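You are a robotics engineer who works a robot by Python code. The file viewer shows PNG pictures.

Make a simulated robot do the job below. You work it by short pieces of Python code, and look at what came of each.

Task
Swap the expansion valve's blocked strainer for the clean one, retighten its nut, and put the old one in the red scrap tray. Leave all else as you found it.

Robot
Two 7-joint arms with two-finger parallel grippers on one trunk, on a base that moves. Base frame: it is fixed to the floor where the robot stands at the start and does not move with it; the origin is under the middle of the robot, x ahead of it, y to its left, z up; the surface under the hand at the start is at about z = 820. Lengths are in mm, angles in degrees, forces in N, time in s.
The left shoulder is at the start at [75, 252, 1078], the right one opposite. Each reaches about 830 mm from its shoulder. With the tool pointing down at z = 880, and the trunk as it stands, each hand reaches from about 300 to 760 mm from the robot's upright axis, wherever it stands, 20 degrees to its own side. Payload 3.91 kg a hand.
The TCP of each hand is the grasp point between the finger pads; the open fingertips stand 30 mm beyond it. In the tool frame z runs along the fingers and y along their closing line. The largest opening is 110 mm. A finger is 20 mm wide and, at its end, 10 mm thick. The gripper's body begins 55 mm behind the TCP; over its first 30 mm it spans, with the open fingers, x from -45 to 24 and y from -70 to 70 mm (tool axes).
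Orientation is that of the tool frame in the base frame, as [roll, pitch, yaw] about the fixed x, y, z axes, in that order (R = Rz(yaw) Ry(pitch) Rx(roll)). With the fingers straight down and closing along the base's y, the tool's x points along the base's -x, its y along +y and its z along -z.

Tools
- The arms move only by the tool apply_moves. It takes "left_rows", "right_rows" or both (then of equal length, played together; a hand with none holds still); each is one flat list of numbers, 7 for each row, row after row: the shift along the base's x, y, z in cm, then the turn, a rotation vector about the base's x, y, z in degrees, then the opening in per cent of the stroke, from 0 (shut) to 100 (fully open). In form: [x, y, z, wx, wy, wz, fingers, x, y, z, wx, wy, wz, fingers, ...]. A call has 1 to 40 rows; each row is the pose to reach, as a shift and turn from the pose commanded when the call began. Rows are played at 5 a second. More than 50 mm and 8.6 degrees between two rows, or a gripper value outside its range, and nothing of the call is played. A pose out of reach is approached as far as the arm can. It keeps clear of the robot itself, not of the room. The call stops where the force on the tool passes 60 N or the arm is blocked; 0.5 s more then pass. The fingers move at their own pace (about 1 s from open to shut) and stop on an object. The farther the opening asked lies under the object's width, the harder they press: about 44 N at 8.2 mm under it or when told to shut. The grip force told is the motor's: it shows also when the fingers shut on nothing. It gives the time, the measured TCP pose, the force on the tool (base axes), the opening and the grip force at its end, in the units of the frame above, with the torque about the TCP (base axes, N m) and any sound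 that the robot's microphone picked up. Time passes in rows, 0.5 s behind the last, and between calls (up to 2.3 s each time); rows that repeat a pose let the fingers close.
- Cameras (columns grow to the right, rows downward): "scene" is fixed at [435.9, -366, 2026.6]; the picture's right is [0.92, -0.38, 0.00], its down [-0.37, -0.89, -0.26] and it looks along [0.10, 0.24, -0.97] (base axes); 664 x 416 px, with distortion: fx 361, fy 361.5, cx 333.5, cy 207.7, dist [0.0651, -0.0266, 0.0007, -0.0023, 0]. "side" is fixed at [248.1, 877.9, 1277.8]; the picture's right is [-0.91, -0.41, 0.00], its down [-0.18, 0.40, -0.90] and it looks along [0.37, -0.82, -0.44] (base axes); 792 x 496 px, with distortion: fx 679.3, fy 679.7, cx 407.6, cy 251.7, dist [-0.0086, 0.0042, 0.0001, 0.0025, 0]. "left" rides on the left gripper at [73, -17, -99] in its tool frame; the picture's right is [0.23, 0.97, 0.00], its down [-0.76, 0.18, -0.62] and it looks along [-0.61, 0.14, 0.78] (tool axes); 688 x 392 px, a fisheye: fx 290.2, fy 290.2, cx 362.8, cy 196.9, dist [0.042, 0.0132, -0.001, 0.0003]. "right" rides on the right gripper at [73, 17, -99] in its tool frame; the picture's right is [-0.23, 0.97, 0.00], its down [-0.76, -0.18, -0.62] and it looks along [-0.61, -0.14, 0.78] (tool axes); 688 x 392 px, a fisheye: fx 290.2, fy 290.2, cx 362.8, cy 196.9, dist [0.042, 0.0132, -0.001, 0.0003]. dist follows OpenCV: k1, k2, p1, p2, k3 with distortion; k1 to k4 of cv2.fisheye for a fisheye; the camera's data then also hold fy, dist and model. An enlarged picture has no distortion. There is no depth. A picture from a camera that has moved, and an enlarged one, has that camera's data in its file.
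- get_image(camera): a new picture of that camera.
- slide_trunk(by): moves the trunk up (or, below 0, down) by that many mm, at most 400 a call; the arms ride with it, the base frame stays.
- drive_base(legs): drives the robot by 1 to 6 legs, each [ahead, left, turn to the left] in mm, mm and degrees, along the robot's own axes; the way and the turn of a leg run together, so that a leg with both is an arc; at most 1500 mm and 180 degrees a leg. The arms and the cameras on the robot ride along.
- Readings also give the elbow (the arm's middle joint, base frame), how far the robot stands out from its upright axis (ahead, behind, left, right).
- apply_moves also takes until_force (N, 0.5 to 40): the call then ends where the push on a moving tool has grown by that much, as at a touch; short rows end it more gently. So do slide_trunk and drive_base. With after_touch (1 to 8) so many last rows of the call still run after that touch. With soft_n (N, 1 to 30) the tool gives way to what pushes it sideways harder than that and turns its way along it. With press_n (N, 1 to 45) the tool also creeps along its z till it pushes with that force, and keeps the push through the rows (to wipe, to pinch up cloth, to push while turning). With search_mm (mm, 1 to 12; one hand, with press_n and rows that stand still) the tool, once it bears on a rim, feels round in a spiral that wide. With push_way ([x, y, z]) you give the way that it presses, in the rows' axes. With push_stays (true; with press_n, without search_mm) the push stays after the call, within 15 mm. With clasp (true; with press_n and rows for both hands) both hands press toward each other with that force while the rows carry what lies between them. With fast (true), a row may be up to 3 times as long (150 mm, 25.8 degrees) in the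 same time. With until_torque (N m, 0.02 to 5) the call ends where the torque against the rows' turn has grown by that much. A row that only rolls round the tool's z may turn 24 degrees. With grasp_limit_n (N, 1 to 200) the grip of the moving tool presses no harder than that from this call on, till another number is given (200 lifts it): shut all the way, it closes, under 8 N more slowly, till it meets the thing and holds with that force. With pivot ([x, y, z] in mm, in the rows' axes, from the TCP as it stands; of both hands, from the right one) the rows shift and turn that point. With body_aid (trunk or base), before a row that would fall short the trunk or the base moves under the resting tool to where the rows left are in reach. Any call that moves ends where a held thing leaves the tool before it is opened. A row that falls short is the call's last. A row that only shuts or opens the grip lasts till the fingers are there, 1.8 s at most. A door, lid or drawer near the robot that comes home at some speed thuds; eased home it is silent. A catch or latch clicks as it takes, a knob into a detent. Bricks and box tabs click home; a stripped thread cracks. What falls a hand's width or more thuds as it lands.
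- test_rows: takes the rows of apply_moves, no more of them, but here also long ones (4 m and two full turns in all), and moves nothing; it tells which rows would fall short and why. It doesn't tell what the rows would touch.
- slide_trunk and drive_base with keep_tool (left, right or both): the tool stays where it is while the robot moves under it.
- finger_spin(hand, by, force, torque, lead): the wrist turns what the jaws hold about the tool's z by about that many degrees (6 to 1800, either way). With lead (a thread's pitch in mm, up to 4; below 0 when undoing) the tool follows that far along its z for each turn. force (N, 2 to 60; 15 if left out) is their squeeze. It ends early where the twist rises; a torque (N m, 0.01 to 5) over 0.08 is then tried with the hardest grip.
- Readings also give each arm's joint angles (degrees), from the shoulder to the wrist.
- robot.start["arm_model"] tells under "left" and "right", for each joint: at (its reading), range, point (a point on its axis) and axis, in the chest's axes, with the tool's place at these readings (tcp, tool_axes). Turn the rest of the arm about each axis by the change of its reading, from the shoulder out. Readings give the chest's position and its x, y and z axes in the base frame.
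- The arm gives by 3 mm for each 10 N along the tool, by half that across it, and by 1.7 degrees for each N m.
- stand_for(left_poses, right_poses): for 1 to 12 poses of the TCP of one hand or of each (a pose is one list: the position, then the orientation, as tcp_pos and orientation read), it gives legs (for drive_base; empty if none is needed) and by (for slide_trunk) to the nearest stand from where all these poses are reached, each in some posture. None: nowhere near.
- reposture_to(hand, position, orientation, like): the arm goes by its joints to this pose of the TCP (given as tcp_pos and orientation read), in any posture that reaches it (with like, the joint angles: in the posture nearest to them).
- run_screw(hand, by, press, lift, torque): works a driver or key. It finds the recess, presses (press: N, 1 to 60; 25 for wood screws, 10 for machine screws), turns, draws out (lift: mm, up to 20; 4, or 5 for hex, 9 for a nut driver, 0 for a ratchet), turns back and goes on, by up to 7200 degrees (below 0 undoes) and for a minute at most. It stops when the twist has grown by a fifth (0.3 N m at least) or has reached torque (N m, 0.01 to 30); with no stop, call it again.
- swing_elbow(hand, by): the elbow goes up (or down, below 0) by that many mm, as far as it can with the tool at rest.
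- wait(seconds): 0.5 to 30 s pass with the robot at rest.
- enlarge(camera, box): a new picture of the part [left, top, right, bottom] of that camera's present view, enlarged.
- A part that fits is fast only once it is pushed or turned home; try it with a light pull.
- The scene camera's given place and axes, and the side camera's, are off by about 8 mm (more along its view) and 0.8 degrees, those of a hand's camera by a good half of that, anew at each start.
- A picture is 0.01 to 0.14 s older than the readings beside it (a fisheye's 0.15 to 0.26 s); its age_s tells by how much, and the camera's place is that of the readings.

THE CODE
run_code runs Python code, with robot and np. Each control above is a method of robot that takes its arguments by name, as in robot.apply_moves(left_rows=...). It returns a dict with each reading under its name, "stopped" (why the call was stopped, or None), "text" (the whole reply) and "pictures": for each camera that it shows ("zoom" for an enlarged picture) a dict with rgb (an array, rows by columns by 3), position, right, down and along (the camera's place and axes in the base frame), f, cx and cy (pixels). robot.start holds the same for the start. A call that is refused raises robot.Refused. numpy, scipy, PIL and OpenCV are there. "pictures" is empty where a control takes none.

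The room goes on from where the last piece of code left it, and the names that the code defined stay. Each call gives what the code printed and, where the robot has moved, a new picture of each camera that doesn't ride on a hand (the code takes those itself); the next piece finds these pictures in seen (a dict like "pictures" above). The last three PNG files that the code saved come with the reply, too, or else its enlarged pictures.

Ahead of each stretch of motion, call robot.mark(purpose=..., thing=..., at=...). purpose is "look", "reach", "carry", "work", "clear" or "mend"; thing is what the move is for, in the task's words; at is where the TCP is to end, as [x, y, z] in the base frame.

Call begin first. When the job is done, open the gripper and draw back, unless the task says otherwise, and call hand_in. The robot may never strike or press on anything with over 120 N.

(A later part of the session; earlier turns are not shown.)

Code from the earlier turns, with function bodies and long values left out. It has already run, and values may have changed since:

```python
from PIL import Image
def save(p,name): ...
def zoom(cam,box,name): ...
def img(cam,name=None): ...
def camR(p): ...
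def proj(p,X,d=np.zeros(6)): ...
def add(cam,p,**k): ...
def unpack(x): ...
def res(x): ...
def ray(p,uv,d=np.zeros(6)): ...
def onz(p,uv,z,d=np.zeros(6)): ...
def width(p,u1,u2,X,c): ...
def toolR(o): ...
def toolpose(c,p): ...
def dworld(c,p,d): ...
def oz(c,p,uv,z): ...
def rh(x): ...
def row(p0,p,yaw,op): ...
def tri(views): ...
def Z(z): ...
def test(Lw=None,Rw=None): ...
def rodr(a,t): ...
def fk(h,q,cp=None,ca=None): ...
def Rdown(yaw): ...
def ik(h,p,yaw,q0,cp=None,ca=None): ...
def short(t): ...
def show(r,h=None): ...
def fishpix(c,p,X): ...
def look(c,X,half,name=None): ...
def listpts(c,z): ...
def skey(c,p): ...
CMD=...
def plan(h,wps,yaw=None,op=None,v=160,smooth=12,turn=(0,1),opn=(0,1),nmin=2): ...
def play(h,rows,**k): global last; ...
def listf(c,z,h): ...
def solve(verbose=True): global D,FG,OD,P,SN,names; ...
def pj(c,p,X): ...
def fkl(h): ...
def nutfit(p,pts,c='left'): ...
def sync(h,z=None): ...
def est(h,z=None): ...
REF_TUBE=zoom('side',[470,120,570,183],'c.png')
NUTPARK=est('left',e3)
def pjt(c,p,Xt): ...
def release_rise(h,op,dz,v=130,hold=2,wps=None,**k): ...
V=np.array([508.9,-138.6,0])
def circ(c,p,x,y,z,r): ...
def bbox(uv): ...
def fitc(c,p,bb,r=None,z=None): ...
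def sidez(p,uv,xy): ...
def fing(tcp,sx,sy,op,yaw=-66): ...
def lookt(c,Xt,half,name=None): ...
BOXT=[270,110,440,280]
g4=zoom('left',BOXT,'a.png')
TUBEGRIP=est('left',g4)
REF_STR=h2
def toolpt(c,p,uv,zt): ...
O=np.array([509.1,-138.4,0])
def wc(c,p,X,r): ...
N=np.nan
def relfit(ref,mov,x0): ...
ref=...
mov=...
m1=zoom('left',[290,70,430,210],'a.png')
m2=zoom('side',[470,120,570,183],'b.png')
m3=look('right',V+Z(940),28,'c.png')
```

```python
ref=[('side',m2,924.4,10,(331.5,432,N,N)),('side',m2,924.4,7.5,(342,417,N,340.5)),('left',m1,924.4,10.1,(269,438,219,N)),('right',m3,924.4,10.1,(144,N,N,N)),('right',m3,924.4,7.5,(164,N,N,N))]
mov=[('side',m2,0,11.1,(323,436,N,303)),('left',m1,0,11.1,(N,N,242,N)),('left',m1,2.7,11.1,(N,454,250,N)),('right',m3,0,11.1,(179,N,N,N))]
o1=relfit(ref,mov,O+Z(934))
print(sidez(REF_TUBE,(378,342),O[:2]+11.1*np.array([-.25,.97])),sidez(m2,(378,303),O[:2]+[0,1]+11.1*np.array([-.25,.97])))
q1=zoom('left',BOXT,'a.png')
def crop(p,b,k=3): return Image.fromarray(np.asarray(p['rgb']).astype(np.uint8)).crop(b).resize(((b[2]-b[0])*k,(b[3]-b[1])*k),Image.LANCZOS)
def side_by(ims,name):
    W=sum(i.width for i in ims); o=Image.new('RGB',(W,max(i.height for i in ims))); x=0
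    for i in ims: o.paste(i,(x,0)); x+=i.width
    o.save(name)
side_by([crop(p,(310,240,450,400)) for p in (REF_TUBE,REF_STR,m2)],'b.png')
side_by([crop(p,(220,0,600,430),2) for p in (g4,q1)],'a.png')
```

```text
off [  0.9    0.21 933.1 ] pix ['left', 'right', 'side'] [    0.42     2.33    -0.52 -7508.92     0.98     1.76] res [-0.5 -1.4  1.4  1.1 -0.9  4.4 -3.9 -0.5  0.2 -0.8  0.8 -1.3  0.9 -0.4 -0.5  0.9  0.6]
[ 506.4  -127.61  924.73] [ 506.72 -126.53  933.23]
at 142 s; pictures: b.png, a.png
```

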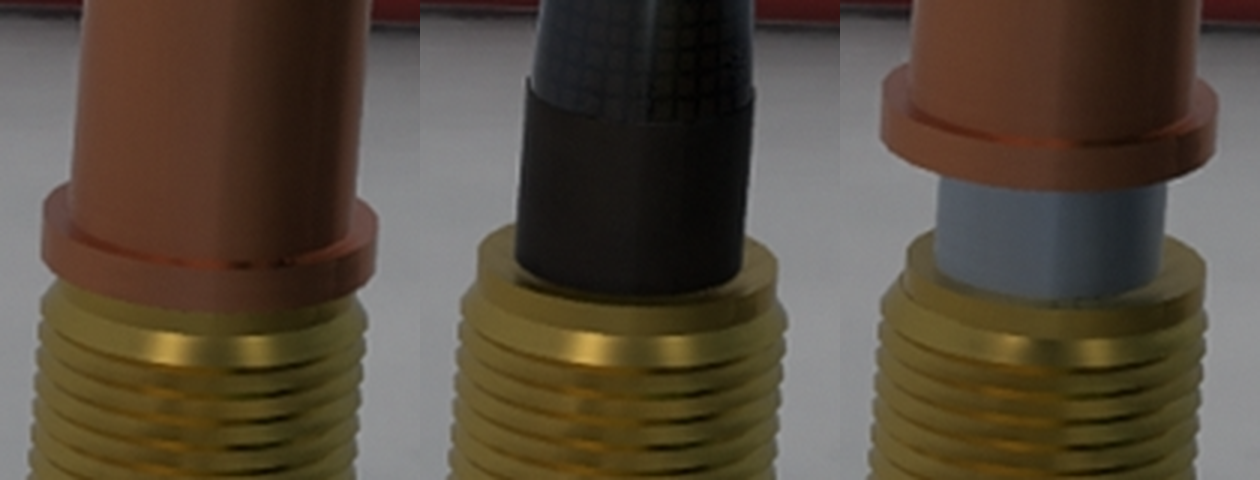

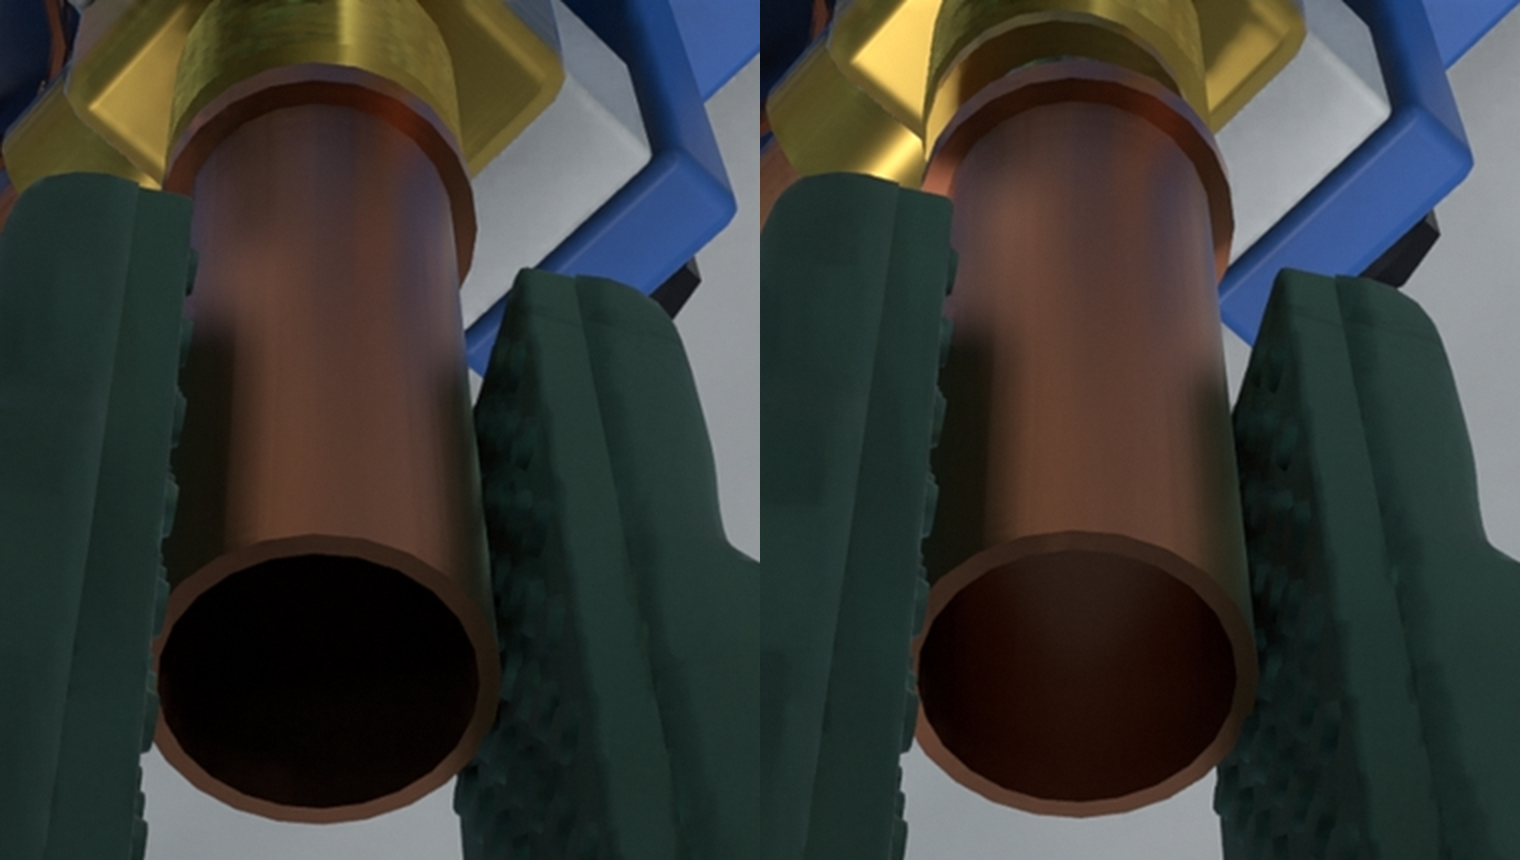

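```python
r=play('left',[[-.05*min(1,(i+1)/2),-.04*min(1,(i+1)/2),-z/10,0,0,0,0] for i,z in enumerate((.7,2,3.5,5,6.5,8,9,10,11,12,13))],until_force=6)
m1=zoom('left',[290,70,430,210],'a.png'); m2=zoom('side',[470,120,570,183]); print(est('left',m1))
m3=look('right',V+Z(940),28,'c.png'); q1=zoom('left',BOXT,'a.png')
side_by([crop(p,(310,240,450,400)) for p in (REF_TUBE,m2)],'b.png')
side_by([crop(p,(220,0,600,430),2) for p in (g4,q1)],'a.png')
```

```text
clock: 144.7
left_tcp_pos: [510.0, -138.5, 979.5]
left_orientation: [180.0, 0.2, 114.1]
left_wrist_force: [0.2, 1.4, -0.4]
left_moment: [0.01, -0.04, 0.0]
left_grip_width: 18.3
left_finger_force: 16.7
left_joint angles: [131.5, -5.0, -83.6, 89.0, 99.8, -95.5, 29.2]
left_elbow: [503.1, 169.0, 1131.9]
left joints allow a turn about the tool's z of: [200.0, -160.0]
trunk travel left (down, up): [-338.0, 177.0]
robot x, y, heading: [107.9, -22.6, -0.2]
stands out: [473.0, 309.0, 312.0, 628.0]
chest position: [164.4, -24.4, 1085.0]
chest axes: [[0.8525, 0.0001, -0.5227], [-0.0001, 1.0, 0.0], [0.5227, 0.0, 0.8525]]
stopped in row 11 (left hand): the force on the tool changed by as much as was asked; the commanded pose now lies on the row's line, as far along as the tool got
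CMD [ 510.  -138.5  979.5]
Traceback (most recent call last):
  File "code56", line 3, in <module>
    m1=zoom('left',[290,70,430,210],'a.png'); m2=zoom('side',[470,120,570,183]); print(est('left',m1))
                                                 ~~~~^^^^^^^^^^^^^^^^^^^^^^^^^^
TypeError: zoom() missing 1 required positional argument: 'name'
at 145 s; pictures: scene, side, a.png
```

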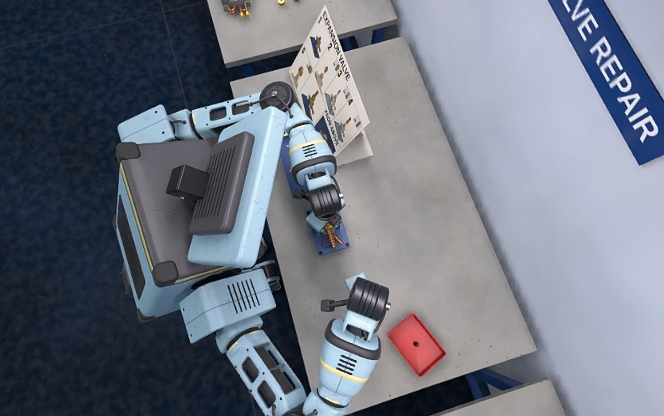

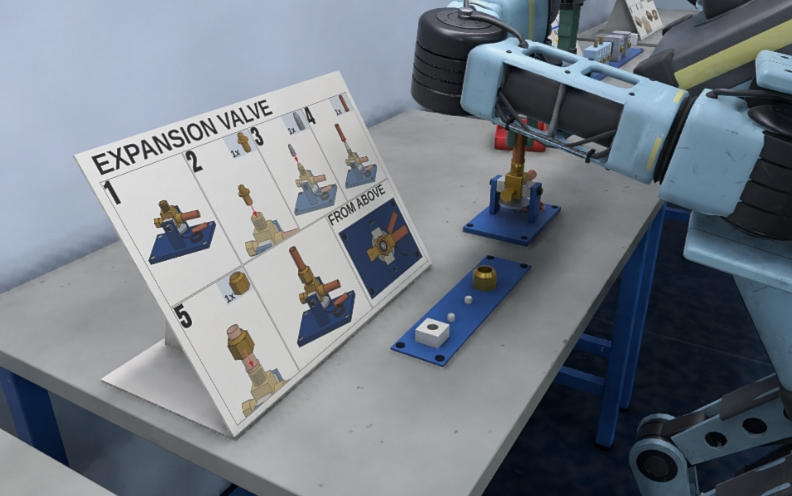

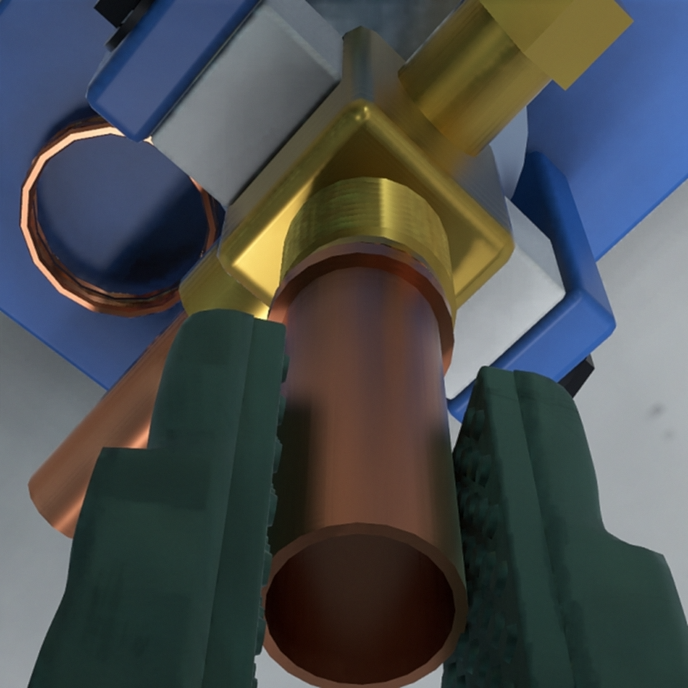

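```python
def zoom(cam,box,name=None):
    p=robot.enlarge(camera=cam,box=box)['pictures']['zoom']
    if name: save(p,name)
    return p
m2=zoom('side',[470,120,570,183]); print(est('left',m1),TUBEGRIP)
m3=look('right',V+Z(940),28,'c.png'); q1=zoom('left',BOXT)
side_by([crop(p,(310,150,450,400)) for p in (REF_TUBE,m2)],'b.png')
side_by([crop(p,(220,0,600,430),2) for p in (g4,q1)],'a.png')
```

```text
[ 508.72 -138.44  979.58] [ 509.41 -137.94  978.98]
at 145 s; pictures: c.png, b.png, a.png
```

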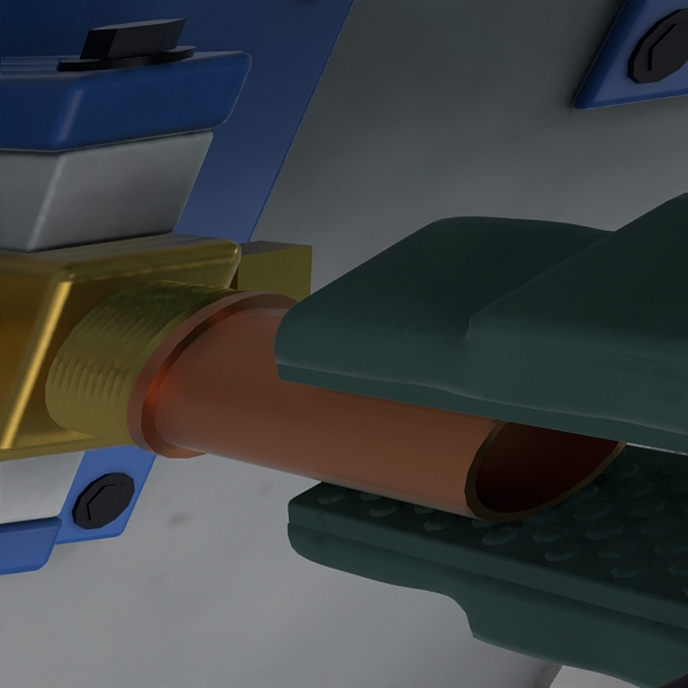

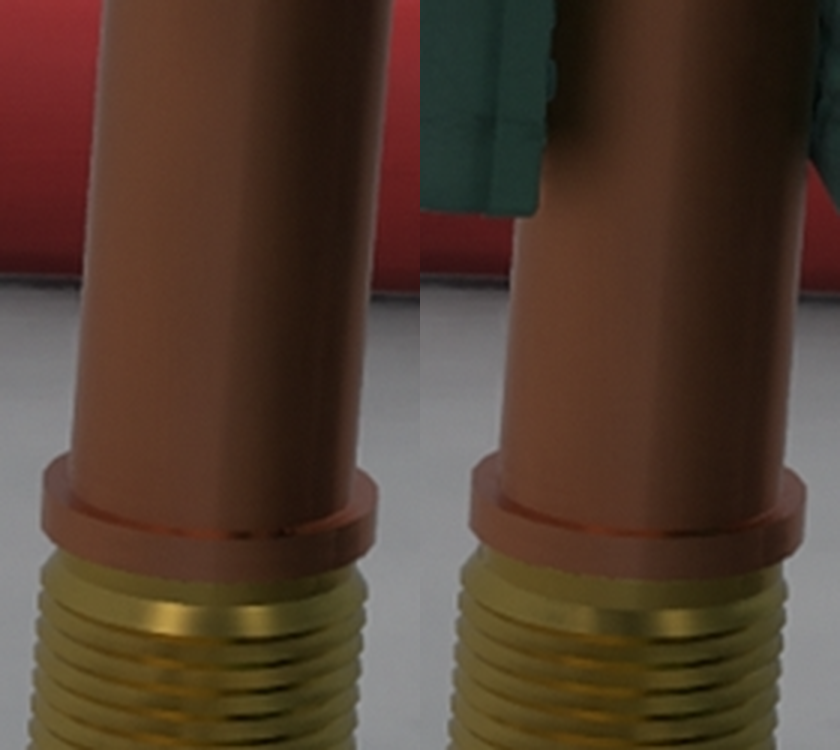

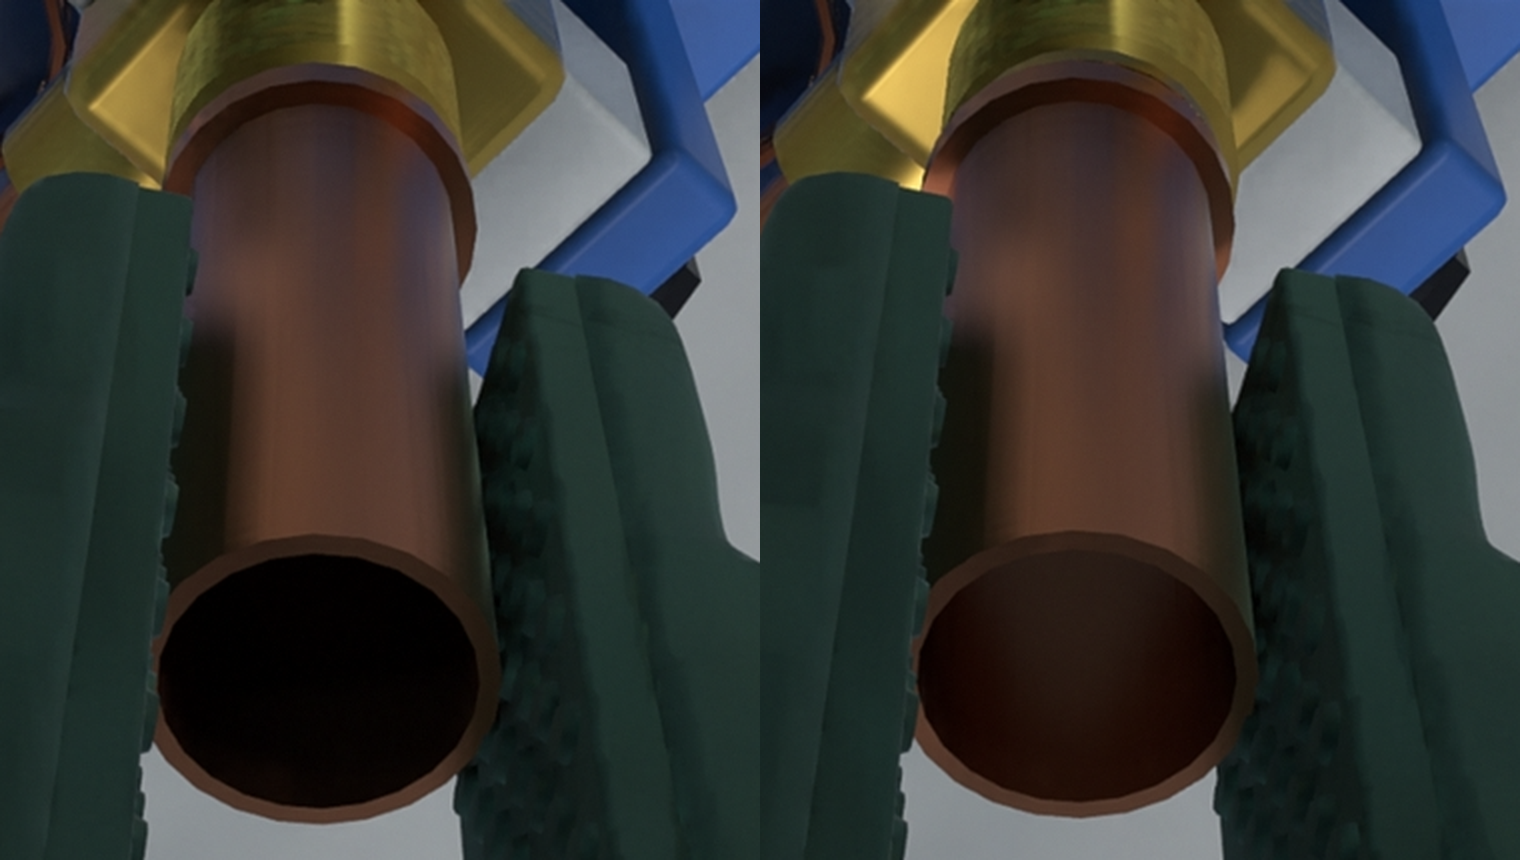

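```python
r=play('left',[[.015,.04,0,0,0,0,0],[.03,.08,0,0,0,0,0]])
m2=zoom('side',[470,120,570,183]); q1=zoom('left',BOXT); print(est('left',q1),TUBEGRIP)
m3=look('right',V+Z(940),28,'c.png')
side_by([crop(p,(310,150,450,400)) for p in (REF_TUBE,m2)],'b.png')
side_by([crop(p,(220,0,600,430),2) for p in (g4,q1)],'a.png')
```

```text
clock: 145.5
left_tcp_pos: [508.5, -137.7, 979.8]
left_orientation: [180.0, 0.2, 114.2]
left_wrist_force: [0.5, -1.3, -0.2]
left_moment: [-0.06, 0.03, 0.0]
left_grip_width: 18.3
left_finger_force: 17.0
left_joint angles: [131.5, -4.8, -83.5, 89.3, 99.8, -95.4, 29.4]
left_elbow: [505.4, 170.8, 1133.7]
left joints allow a turn about the tool's z of: [200.0, -160.0]
trunk travel left (down, up): [-338.0, 177.0]
robot x, y, heading: [107.9, -22.7, -0.2]
stands out: [473.0, 309.0, 311.0, 628.0]
chest position: [164.6, -24.5, 1085.0]
chest axes: [[0.8524, 0.0001, -0.5229], [-0.0001, 1.0, 0.0001], [0.5229, 0.0, 0.8524]]
CMD [ 510.3 -137.7  979.5]
[ 508.09 -137.83  980.29] [ 509.41 -137.94  978.98]
at 146 s; pictures: scene, side, c.png, b.png, a.png
```

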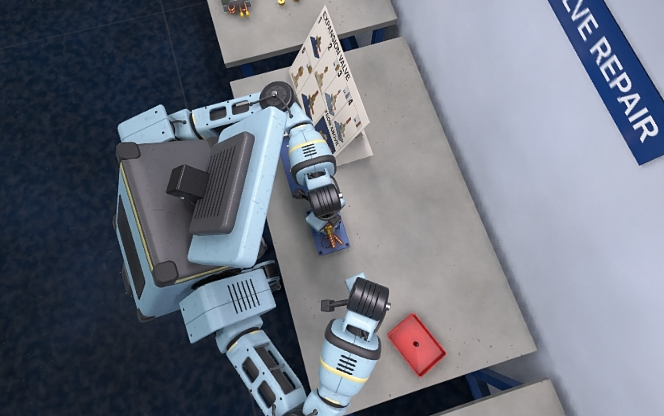

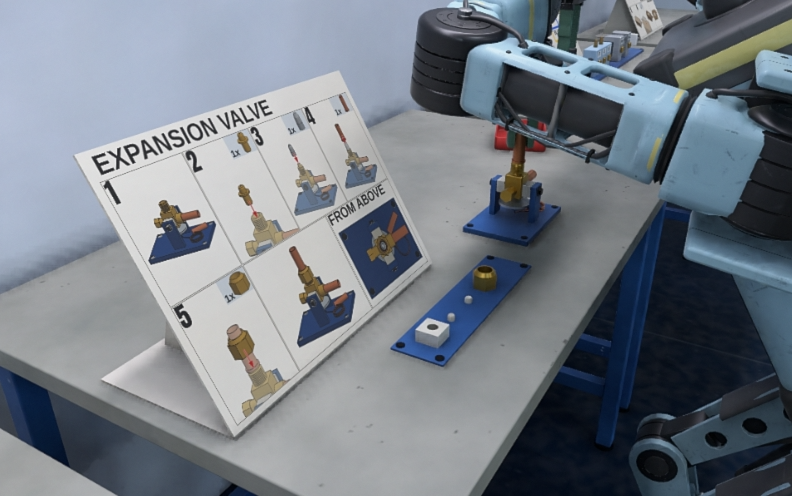

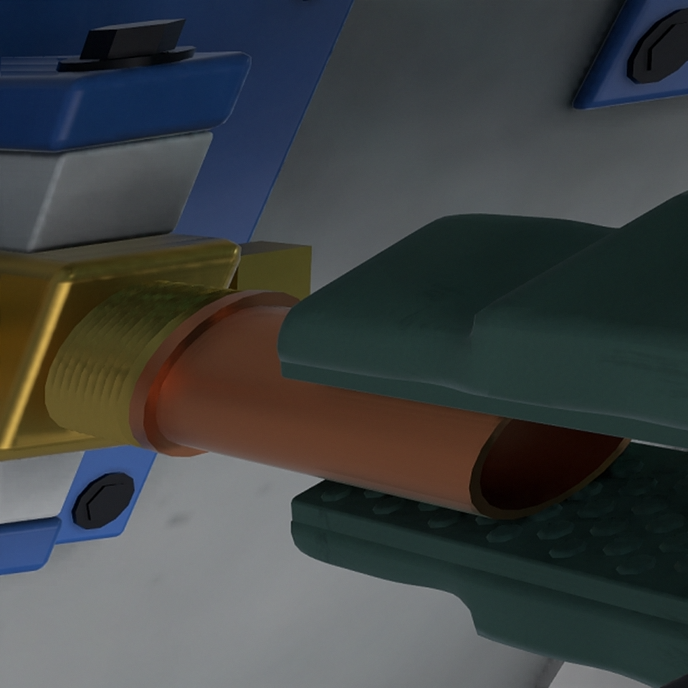

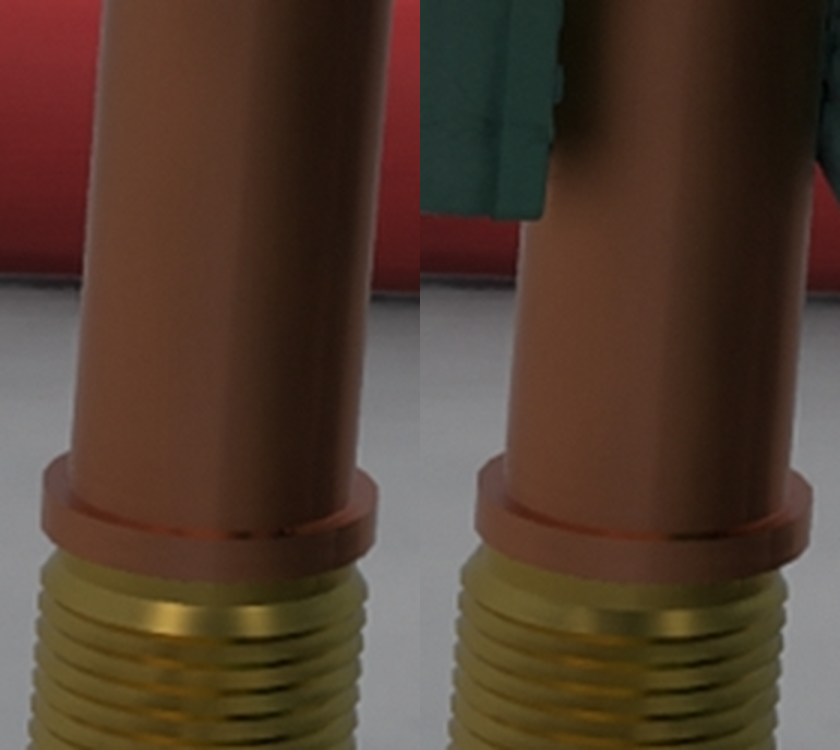

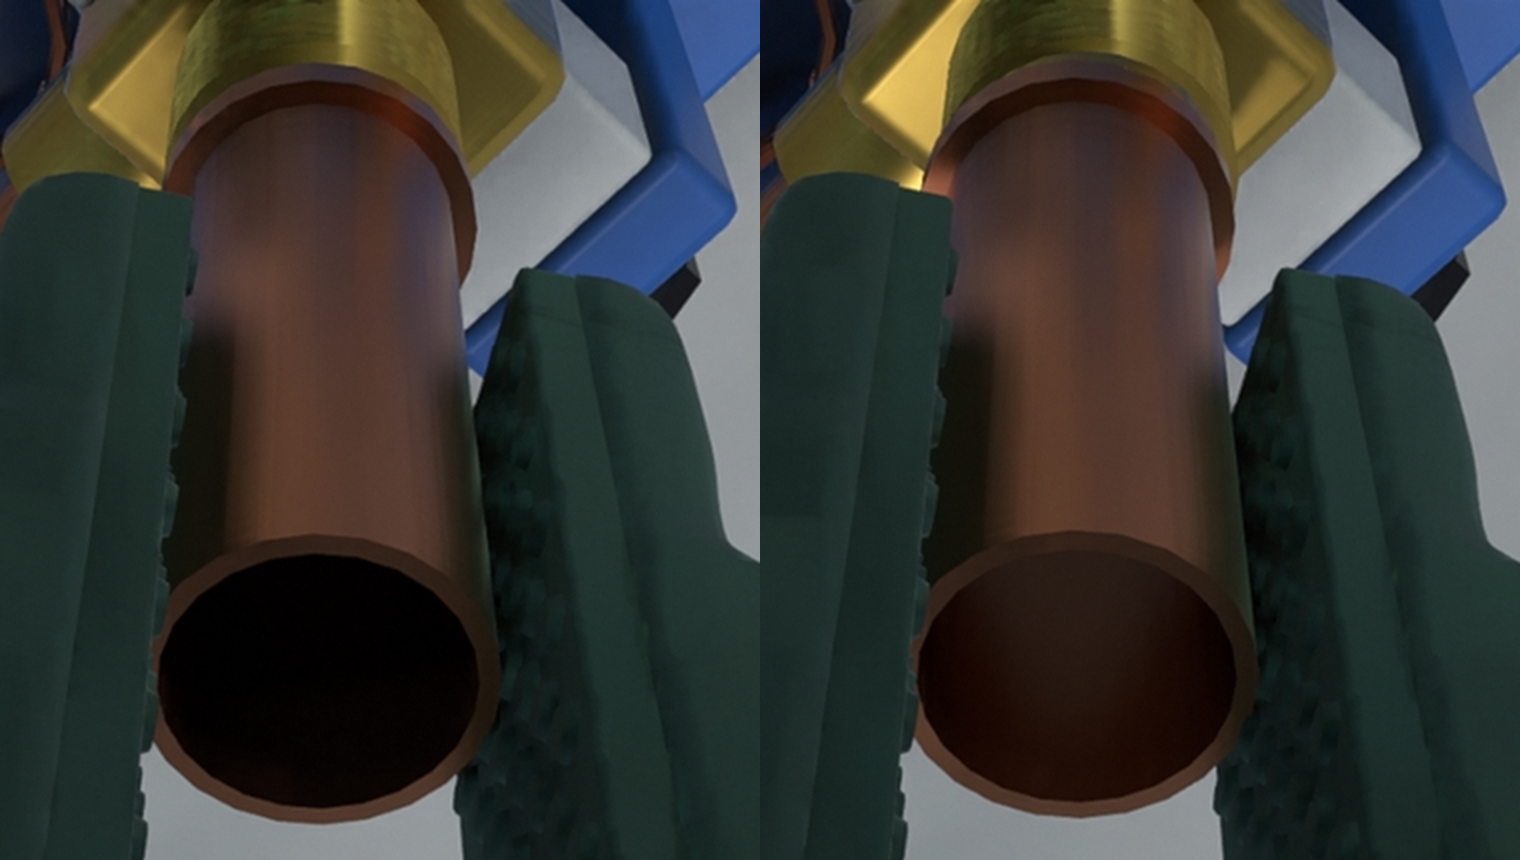

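```python
CMD['left'][0]=est('left',q1)
r=play('left',[[.035,.01,0,0,0,0,0],[.07,.02,-.01,0,0,0,0],[.09,.03,-.02,0,0,0,0]])
m2=zoom('side',[470,120,570,183]); q1=zoom('left',BOXT); print(est('left',q1),TUBEGRIP)
side_by([crop(p,(310,150,450,400)) for p in (REF_TUBE,m2)],'b.png')
side_by([crop(p,(220,0,600,430),2) for p in (g4,q1)],'a.png')
```

```text
clock: 146.3
left_tcp_pos: [509.8, -136.7, 980.3]
left_orientation: [180.0, 0.1, 114.2]
left_wrist_force: [-0.5, 0.5, -0.2]
left_moment: [0.0, 0.02, -0.05]
left_grip_width: 18.3
left_finger_force: 16.4
left_joint angles: [131.4, -4.7, -83.5, 89.1, 99.8, -95.6, 29.1]
left_elbow: [505.4, 170.8, 1133.7]
left joints allow a turn about the tool's z of: [200.0, -160.0]
trunk travel left (down, up): [-338.0, 177.0]
robot x, y, heading: [107.9, -22.6, -0.2]
stands out: [473.0, 309.0, 311.0, 628.0]
chest position: [164.5, -24.4, 1085.0]
chest axes: [[0.8525, 0.0001, -0.5228], [-0.0001, 1.0, -0.0001], [0.5228, 0.0001, 0.8525]]
CMD [ 508.99 -137.53  980.09]
[ 509.34 -136.53  979.85] [ 509.41 -137.94  978.98]
at 146 s; pictures: scene, side, b.png, a.png
```

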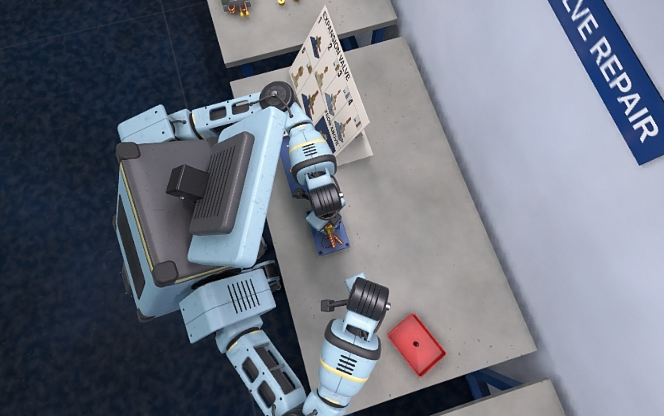

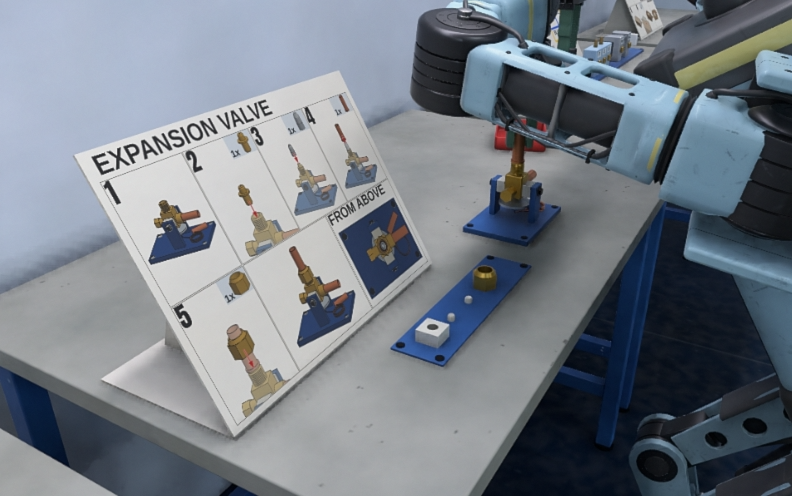

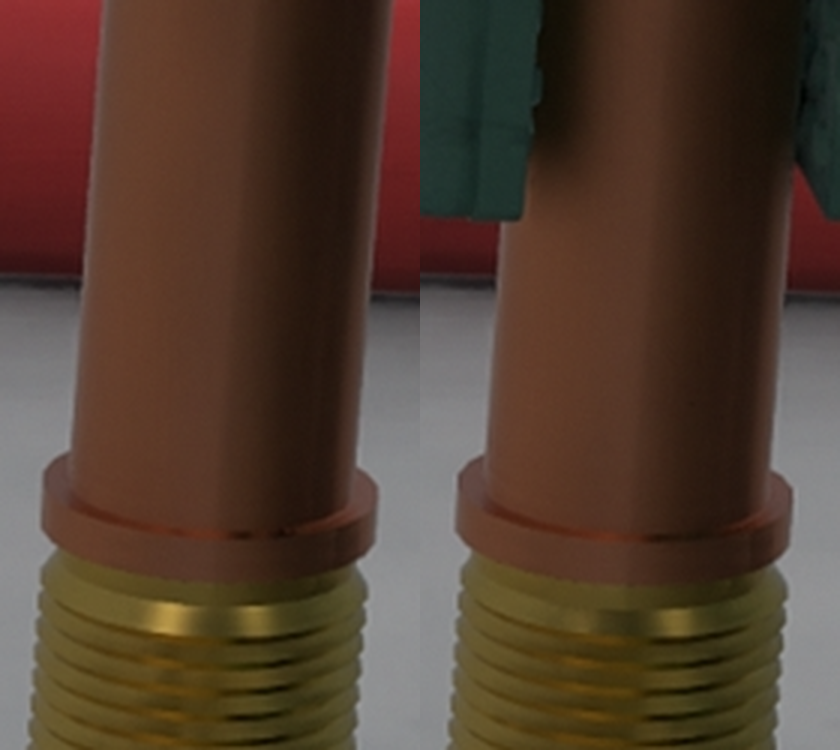

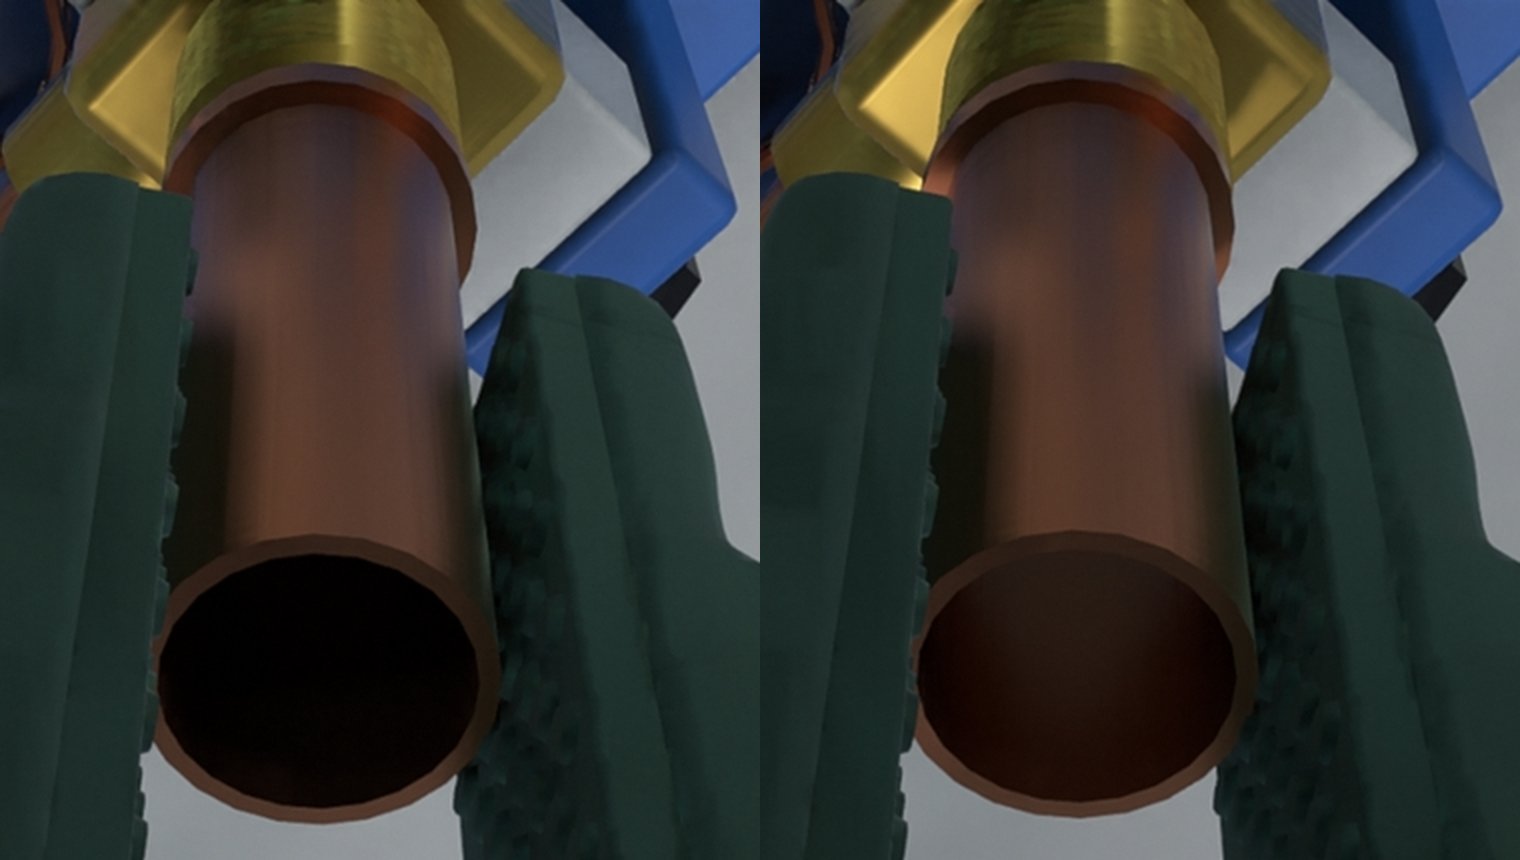

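```python
robot.mark(purpose='clear',thing="the copper tube over the strainer",at=[509,-137.5,1026])
r=release_rise('left',39,46,v=90,hold=2)
n0=zoom('side',[470,120,570,183]); side_by([crop(p,(300,20,480,440),2) for p in (REF_TUBE,n0)],'b.png'); n00=zoom('left',[290,70,430,210],'c.png'); n0e=est('left',n00); print(n0e)
robot.mark(purpose='reach',thing="the valve's nut",at=[float(x) for x in NUTPARK])
NP=np.r_[NUTPARK[:2],0]
r=play('left',plan('left',[[503,-70,1020],NP+Z(920),NP+Z(857)],smooth=15,v=135))
n1=zoom('left',[290,70,430,210],'a.png'); print(est('left',n1))
```

```text
clock: 148.2
left_tcp_pos: [511.9, -137.6, 1025.2]
left_orientation: [180.0, 0.2, 114.1]
left_wrist_force: [0.2, -0.2, -0.2]
left_moment: [0.0, -0.01, 0.0]
left_grip_width: 42.2
left_finger_force: 0.0
left_joint angles: [135.0, -5.4, -79.5, 85.9, 102.9, -99.7, 27.9]
left_elbow: [500.2, 169.2, 1156.3]
left joints allow a turn about the tool's z of: [200.0, -150.0]
trunk travel left (down, up): [-338.0, 177.0]
robot x, y, heading: [107.9, -22.6, -0.2]
stands out: [472.0, 309.0, 312.0, 628.0]
chest position: [164.4, -24.5, 1085.0]
chest axes: [[0.8525, 0.0001, -0.5227], [-0.0001, 1.0, 0.0], [0.5227, 0.0, 0.8525]]
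CMD [ 508.99 -137.53 1026.09]
[ 510.15 -137.37 1025.17]
clock: 151.1
left_tcp_pos: [482.0, 96.2, 857.1]
left_orientation: [180.0, 0.1, 114.2]
left_wrist_force: [-0.2, 0.7, 0.4]
left_moment: [0.01, 0.01, 0.02]
left_grip_width: 42.2
left_finger_force: 0.1
left_joint angles: [116.7, 37.5, -90.4, 129.7, 84.9, -89.8, 26.5]
left_elbow: [461.1, 407.0, 1053.7]
left joints allow a turn about the tool's z of: [190.0, -140.0]
trunk travel left (down, up): [-338.0, 177.0]
robot x, y, heading: [107.9, -22.6, -0.2]
stands out: [446.0, 309.0, 493.0, 628.0]
chest position: [164.4, -24.4, 1085.0]
chest axes: [[0.8525, 0.0, -0.5228], [-0.0001, 1.0, -0.0001], [0.5228, 0.0001, 0.8525]]
CMD [482.82  95.76 857.  ]
[481.77  97.3  857.31]
at 151 s; pictures: scene, side, b.png, c.png, a.png
```

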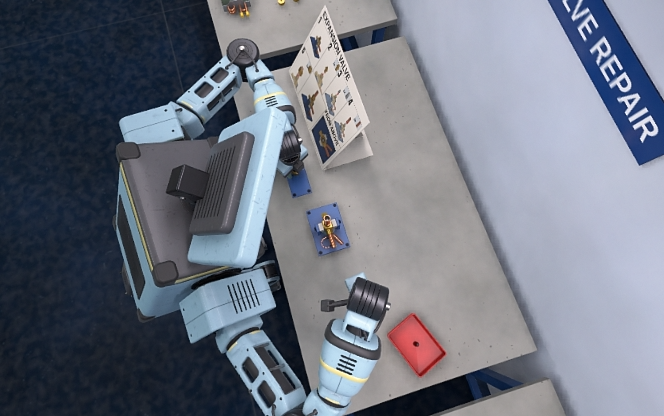

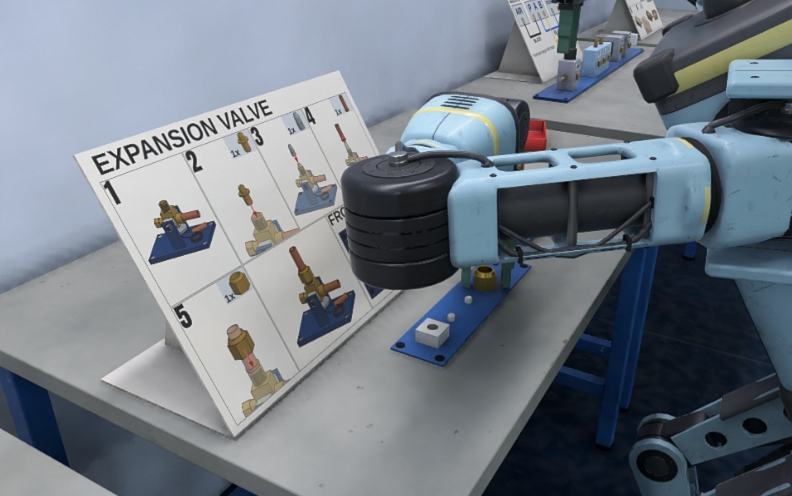

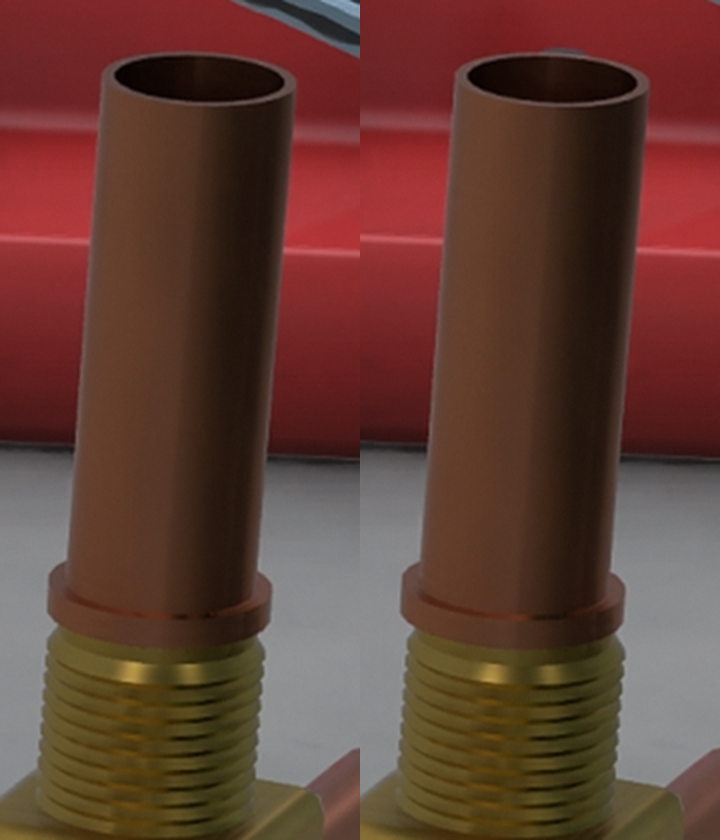

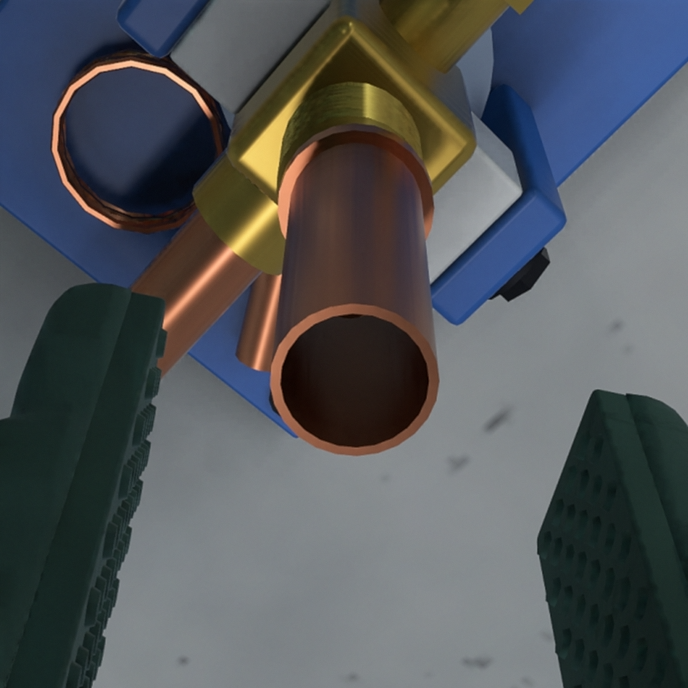

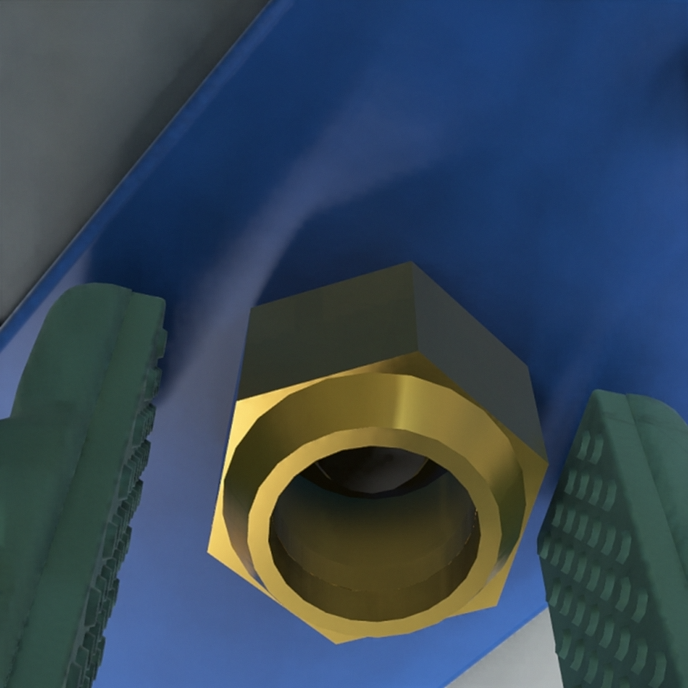

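```python
nf=nutfit(n1,[((412,262),0,0),((418,351),0,1),((548,463),1,1),((497,605),2,1),((337,644),3,1),((207,552),-2,1),((236,401),-1,1),((252,309),-1,0),((529,366),1,0)]); print(nf)
d=CMD['left'][1]@np.array([nf[0][0]*.6,nf[0][1]*.6,0.5]); print(d)
r=play('left',[list(d/20)+[0,0,0,36],list(d/10)+[0,0,0,33],list(d/10)+[0,0,0,0],list(d/10)+[0,0,0,0]],grasp_limit_n=30)
n2=zoom('left',[290,70,430,210],'a.png'); print(est('left',n2))
```

```text
(array([-1.52,  1.34, 36.88, -0.17]), np.float64(1.784631168422493))
[ 1.1  -0.51 -0.5 ]
clock: 152.5
left_tcp_pos: [483.8, 96.5, 855.6]
left_orientation: [180.0, 0.1, 114.1]
left_wrist_force: [-0.1, -0.2, 0.5]
left_mean force: [0.09, -0.63, -0.05]
left_moment: [-0.01, 0.02, 0.01]
left_grip_width: 29.9
left_finger_force: 29.3
left_joint angles: [116.6, 37.2, -90.4, 129.3, 84.8, -89.7, 26.3]
left_elbow: [464.9, 405.0, 1050.6]
left joints allow a turn about the tool's z of: [190.0, -150.0]
trunk travel left (down, up): [-338.0, 177.0]
robot x, y, heading: [107.9, -22.6, -0.2]
stands out: [446.0, 309.0, 491.0, 628.0]
chest position: [164.4, -24.5, 1085.0]
chest axes: [[0.8525, 0.0001, -0.5228], [-0.0001, 1.0, 0.0], [0.5228, 0.0, 0.8525]]
CMD [483.92  95.25 856.5 ]
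[483.35  96.03 855.93]
at 153 s; pictures: scene, side, a.png
```

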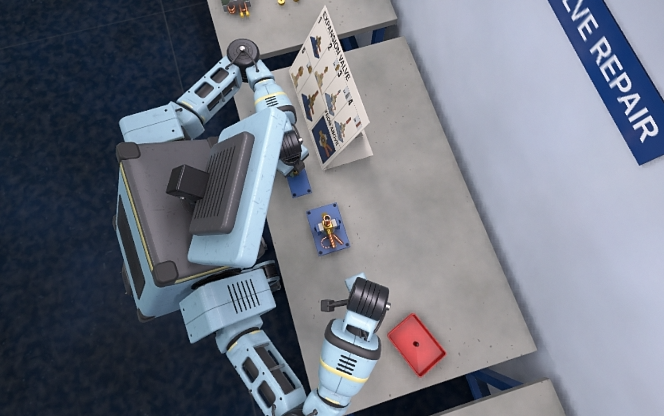

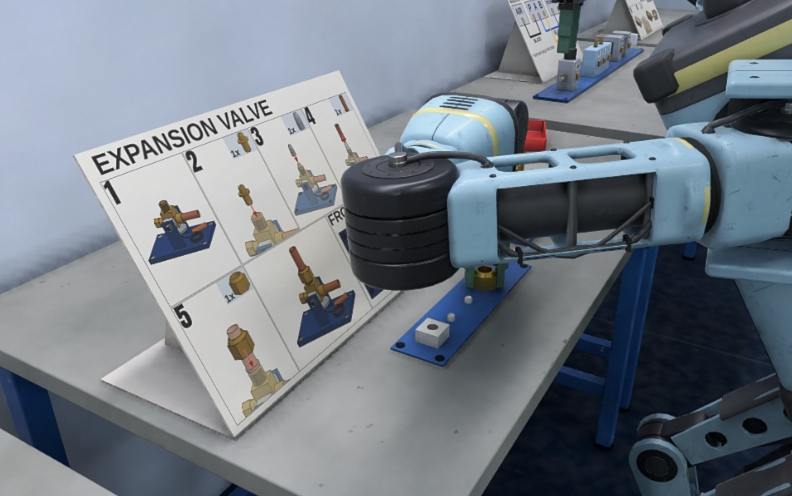

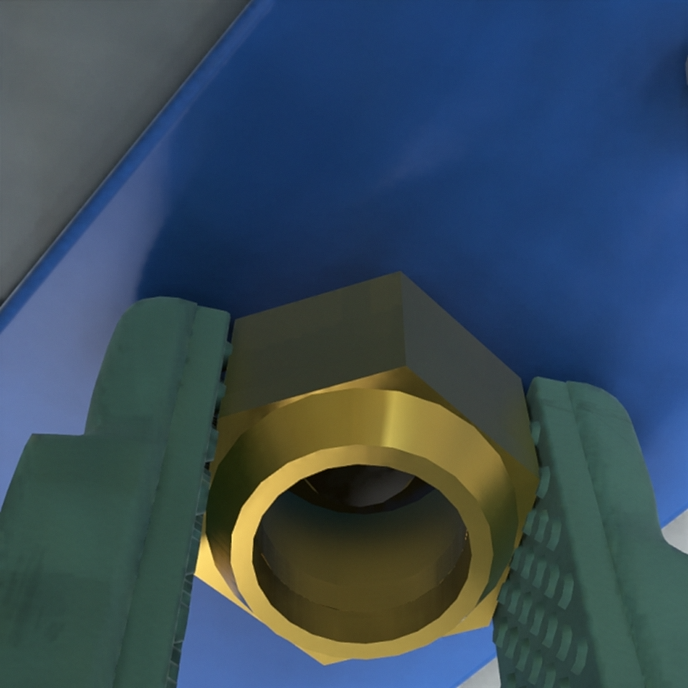

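```python
NPTS=[((400,271),0,0),((406,366),0,1),((538,481),1,1),((489,625),2,1),((325,665),3,1),((194,572),-2,1),((220,417),-1,1),((236,319),-1,0),((520,377),1,0)]
print(nutfit(n2,NPTS))
robot.mark(purpose='carry',thing="the valve's nut",at=[509.5,-138.3,953])
VN=np.array([509.6,-138.0,0])
r=play('left',plan('left',[CMD['left'][0]+Z(20)],v=40))
rows=plan('left',[CMD['left'][0]+Z(50),VN+[-4,62,1036],VN+Z(1036),VN+Z(1018)],smooth=9,v=110)
print(np.round(rows[-7:,:3]*10+CMD['left'][0]))
r=play('left',rows)
m1=zoom('left',[290,70,430,210],'a.png'); m2=zoom('side',[470,95,570,158],'b.png'); print(est('left',m1))
m3=look('right',V+Z(975),32,'c.png')
```

```text
(array([-1.29,  0.05, 33.01, -0.37]), np.float64(2.874610961676467))
clock: 153.5
left_tcp_pos: [484.9, 95.7, 876.0]
left_orientation: [180.0, 0.1, 114.1]
left_wrist_force: [-0.2, -0.2, -0.9]
left_moment: [0.03, 0.02, 0.0]
left_grip_width: 29.9
left_finger_force: 30.0
left_joint angles: [118.4, 37.1, -88.3, 129.2, 88.0, -91.3, 26.2]
left_elbow: [467.1, 402.3, 1058.9]
left joints allow a turn about the tool's z of: [190.0, -140.0]
trunk travel left (down, up): [-338.0, 177.0]
robot x, y, heading: [107.9, -22.6, -0.2]
stands out: [446.0, 309.0, 491.0, 628.0]
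chest position: [164.5, -24.4, 1085.0]
chest axes: [[0.8525, 0.0001, -0.5228], [-0.0001, 1.0, 0.0], [0.5228, 0.0, 0.8525]]
CMD [483.92  95.25 876.5 ]
[[ 502.  -50. 1019.]
 [ 505.  -72. 1033.]
 [ 507.  -95. 1036.]
 [ 508. -116. 1036.]
 [ 509. -131. 1034.]
 [ 510. -137. 1027.]
 [ 510. -138. 1018.]]
clock: 157.1
left_tcp_pos: [511.3, -137.0, 1017.7]
left_orientation: [180.0, 0.1, 114.1]
left_wrist_force: [0.4, -0.2, 0.2]
left_moment: [0.0, -0.03, 0.02]
left_grip_width: 29.9
left_finger_force: 29.6
left_joint angles: [134.2, -5.3, -80.1, 86.5, 102.3, -99.1, 28.1]
left_elbow: [497.0, 167.8, 1152.4]
left joints allow a turn about the tool's z of: [200.0, -150.0]
trunk travel left (down, up): [-338.0, 177.0]
robot x, y, heading: [107.9, -22.6, -0.2]
stands out: [472.0, 309.0, 312.0, 628.0]
chest position: [164.5, -24.4, 1085.6]
chest axes: [[0.8528, 0.0001, -0.5223], [-0.0001, 1.0, 0.0], [0.5223, 0.0001, 0.8528]]
CMD [ 509.6 -138.  1018. ]
[ 510.19 -136.79 1017.52]
at 157 s; pictures: scene, side, a.png, b.png, c.png
```

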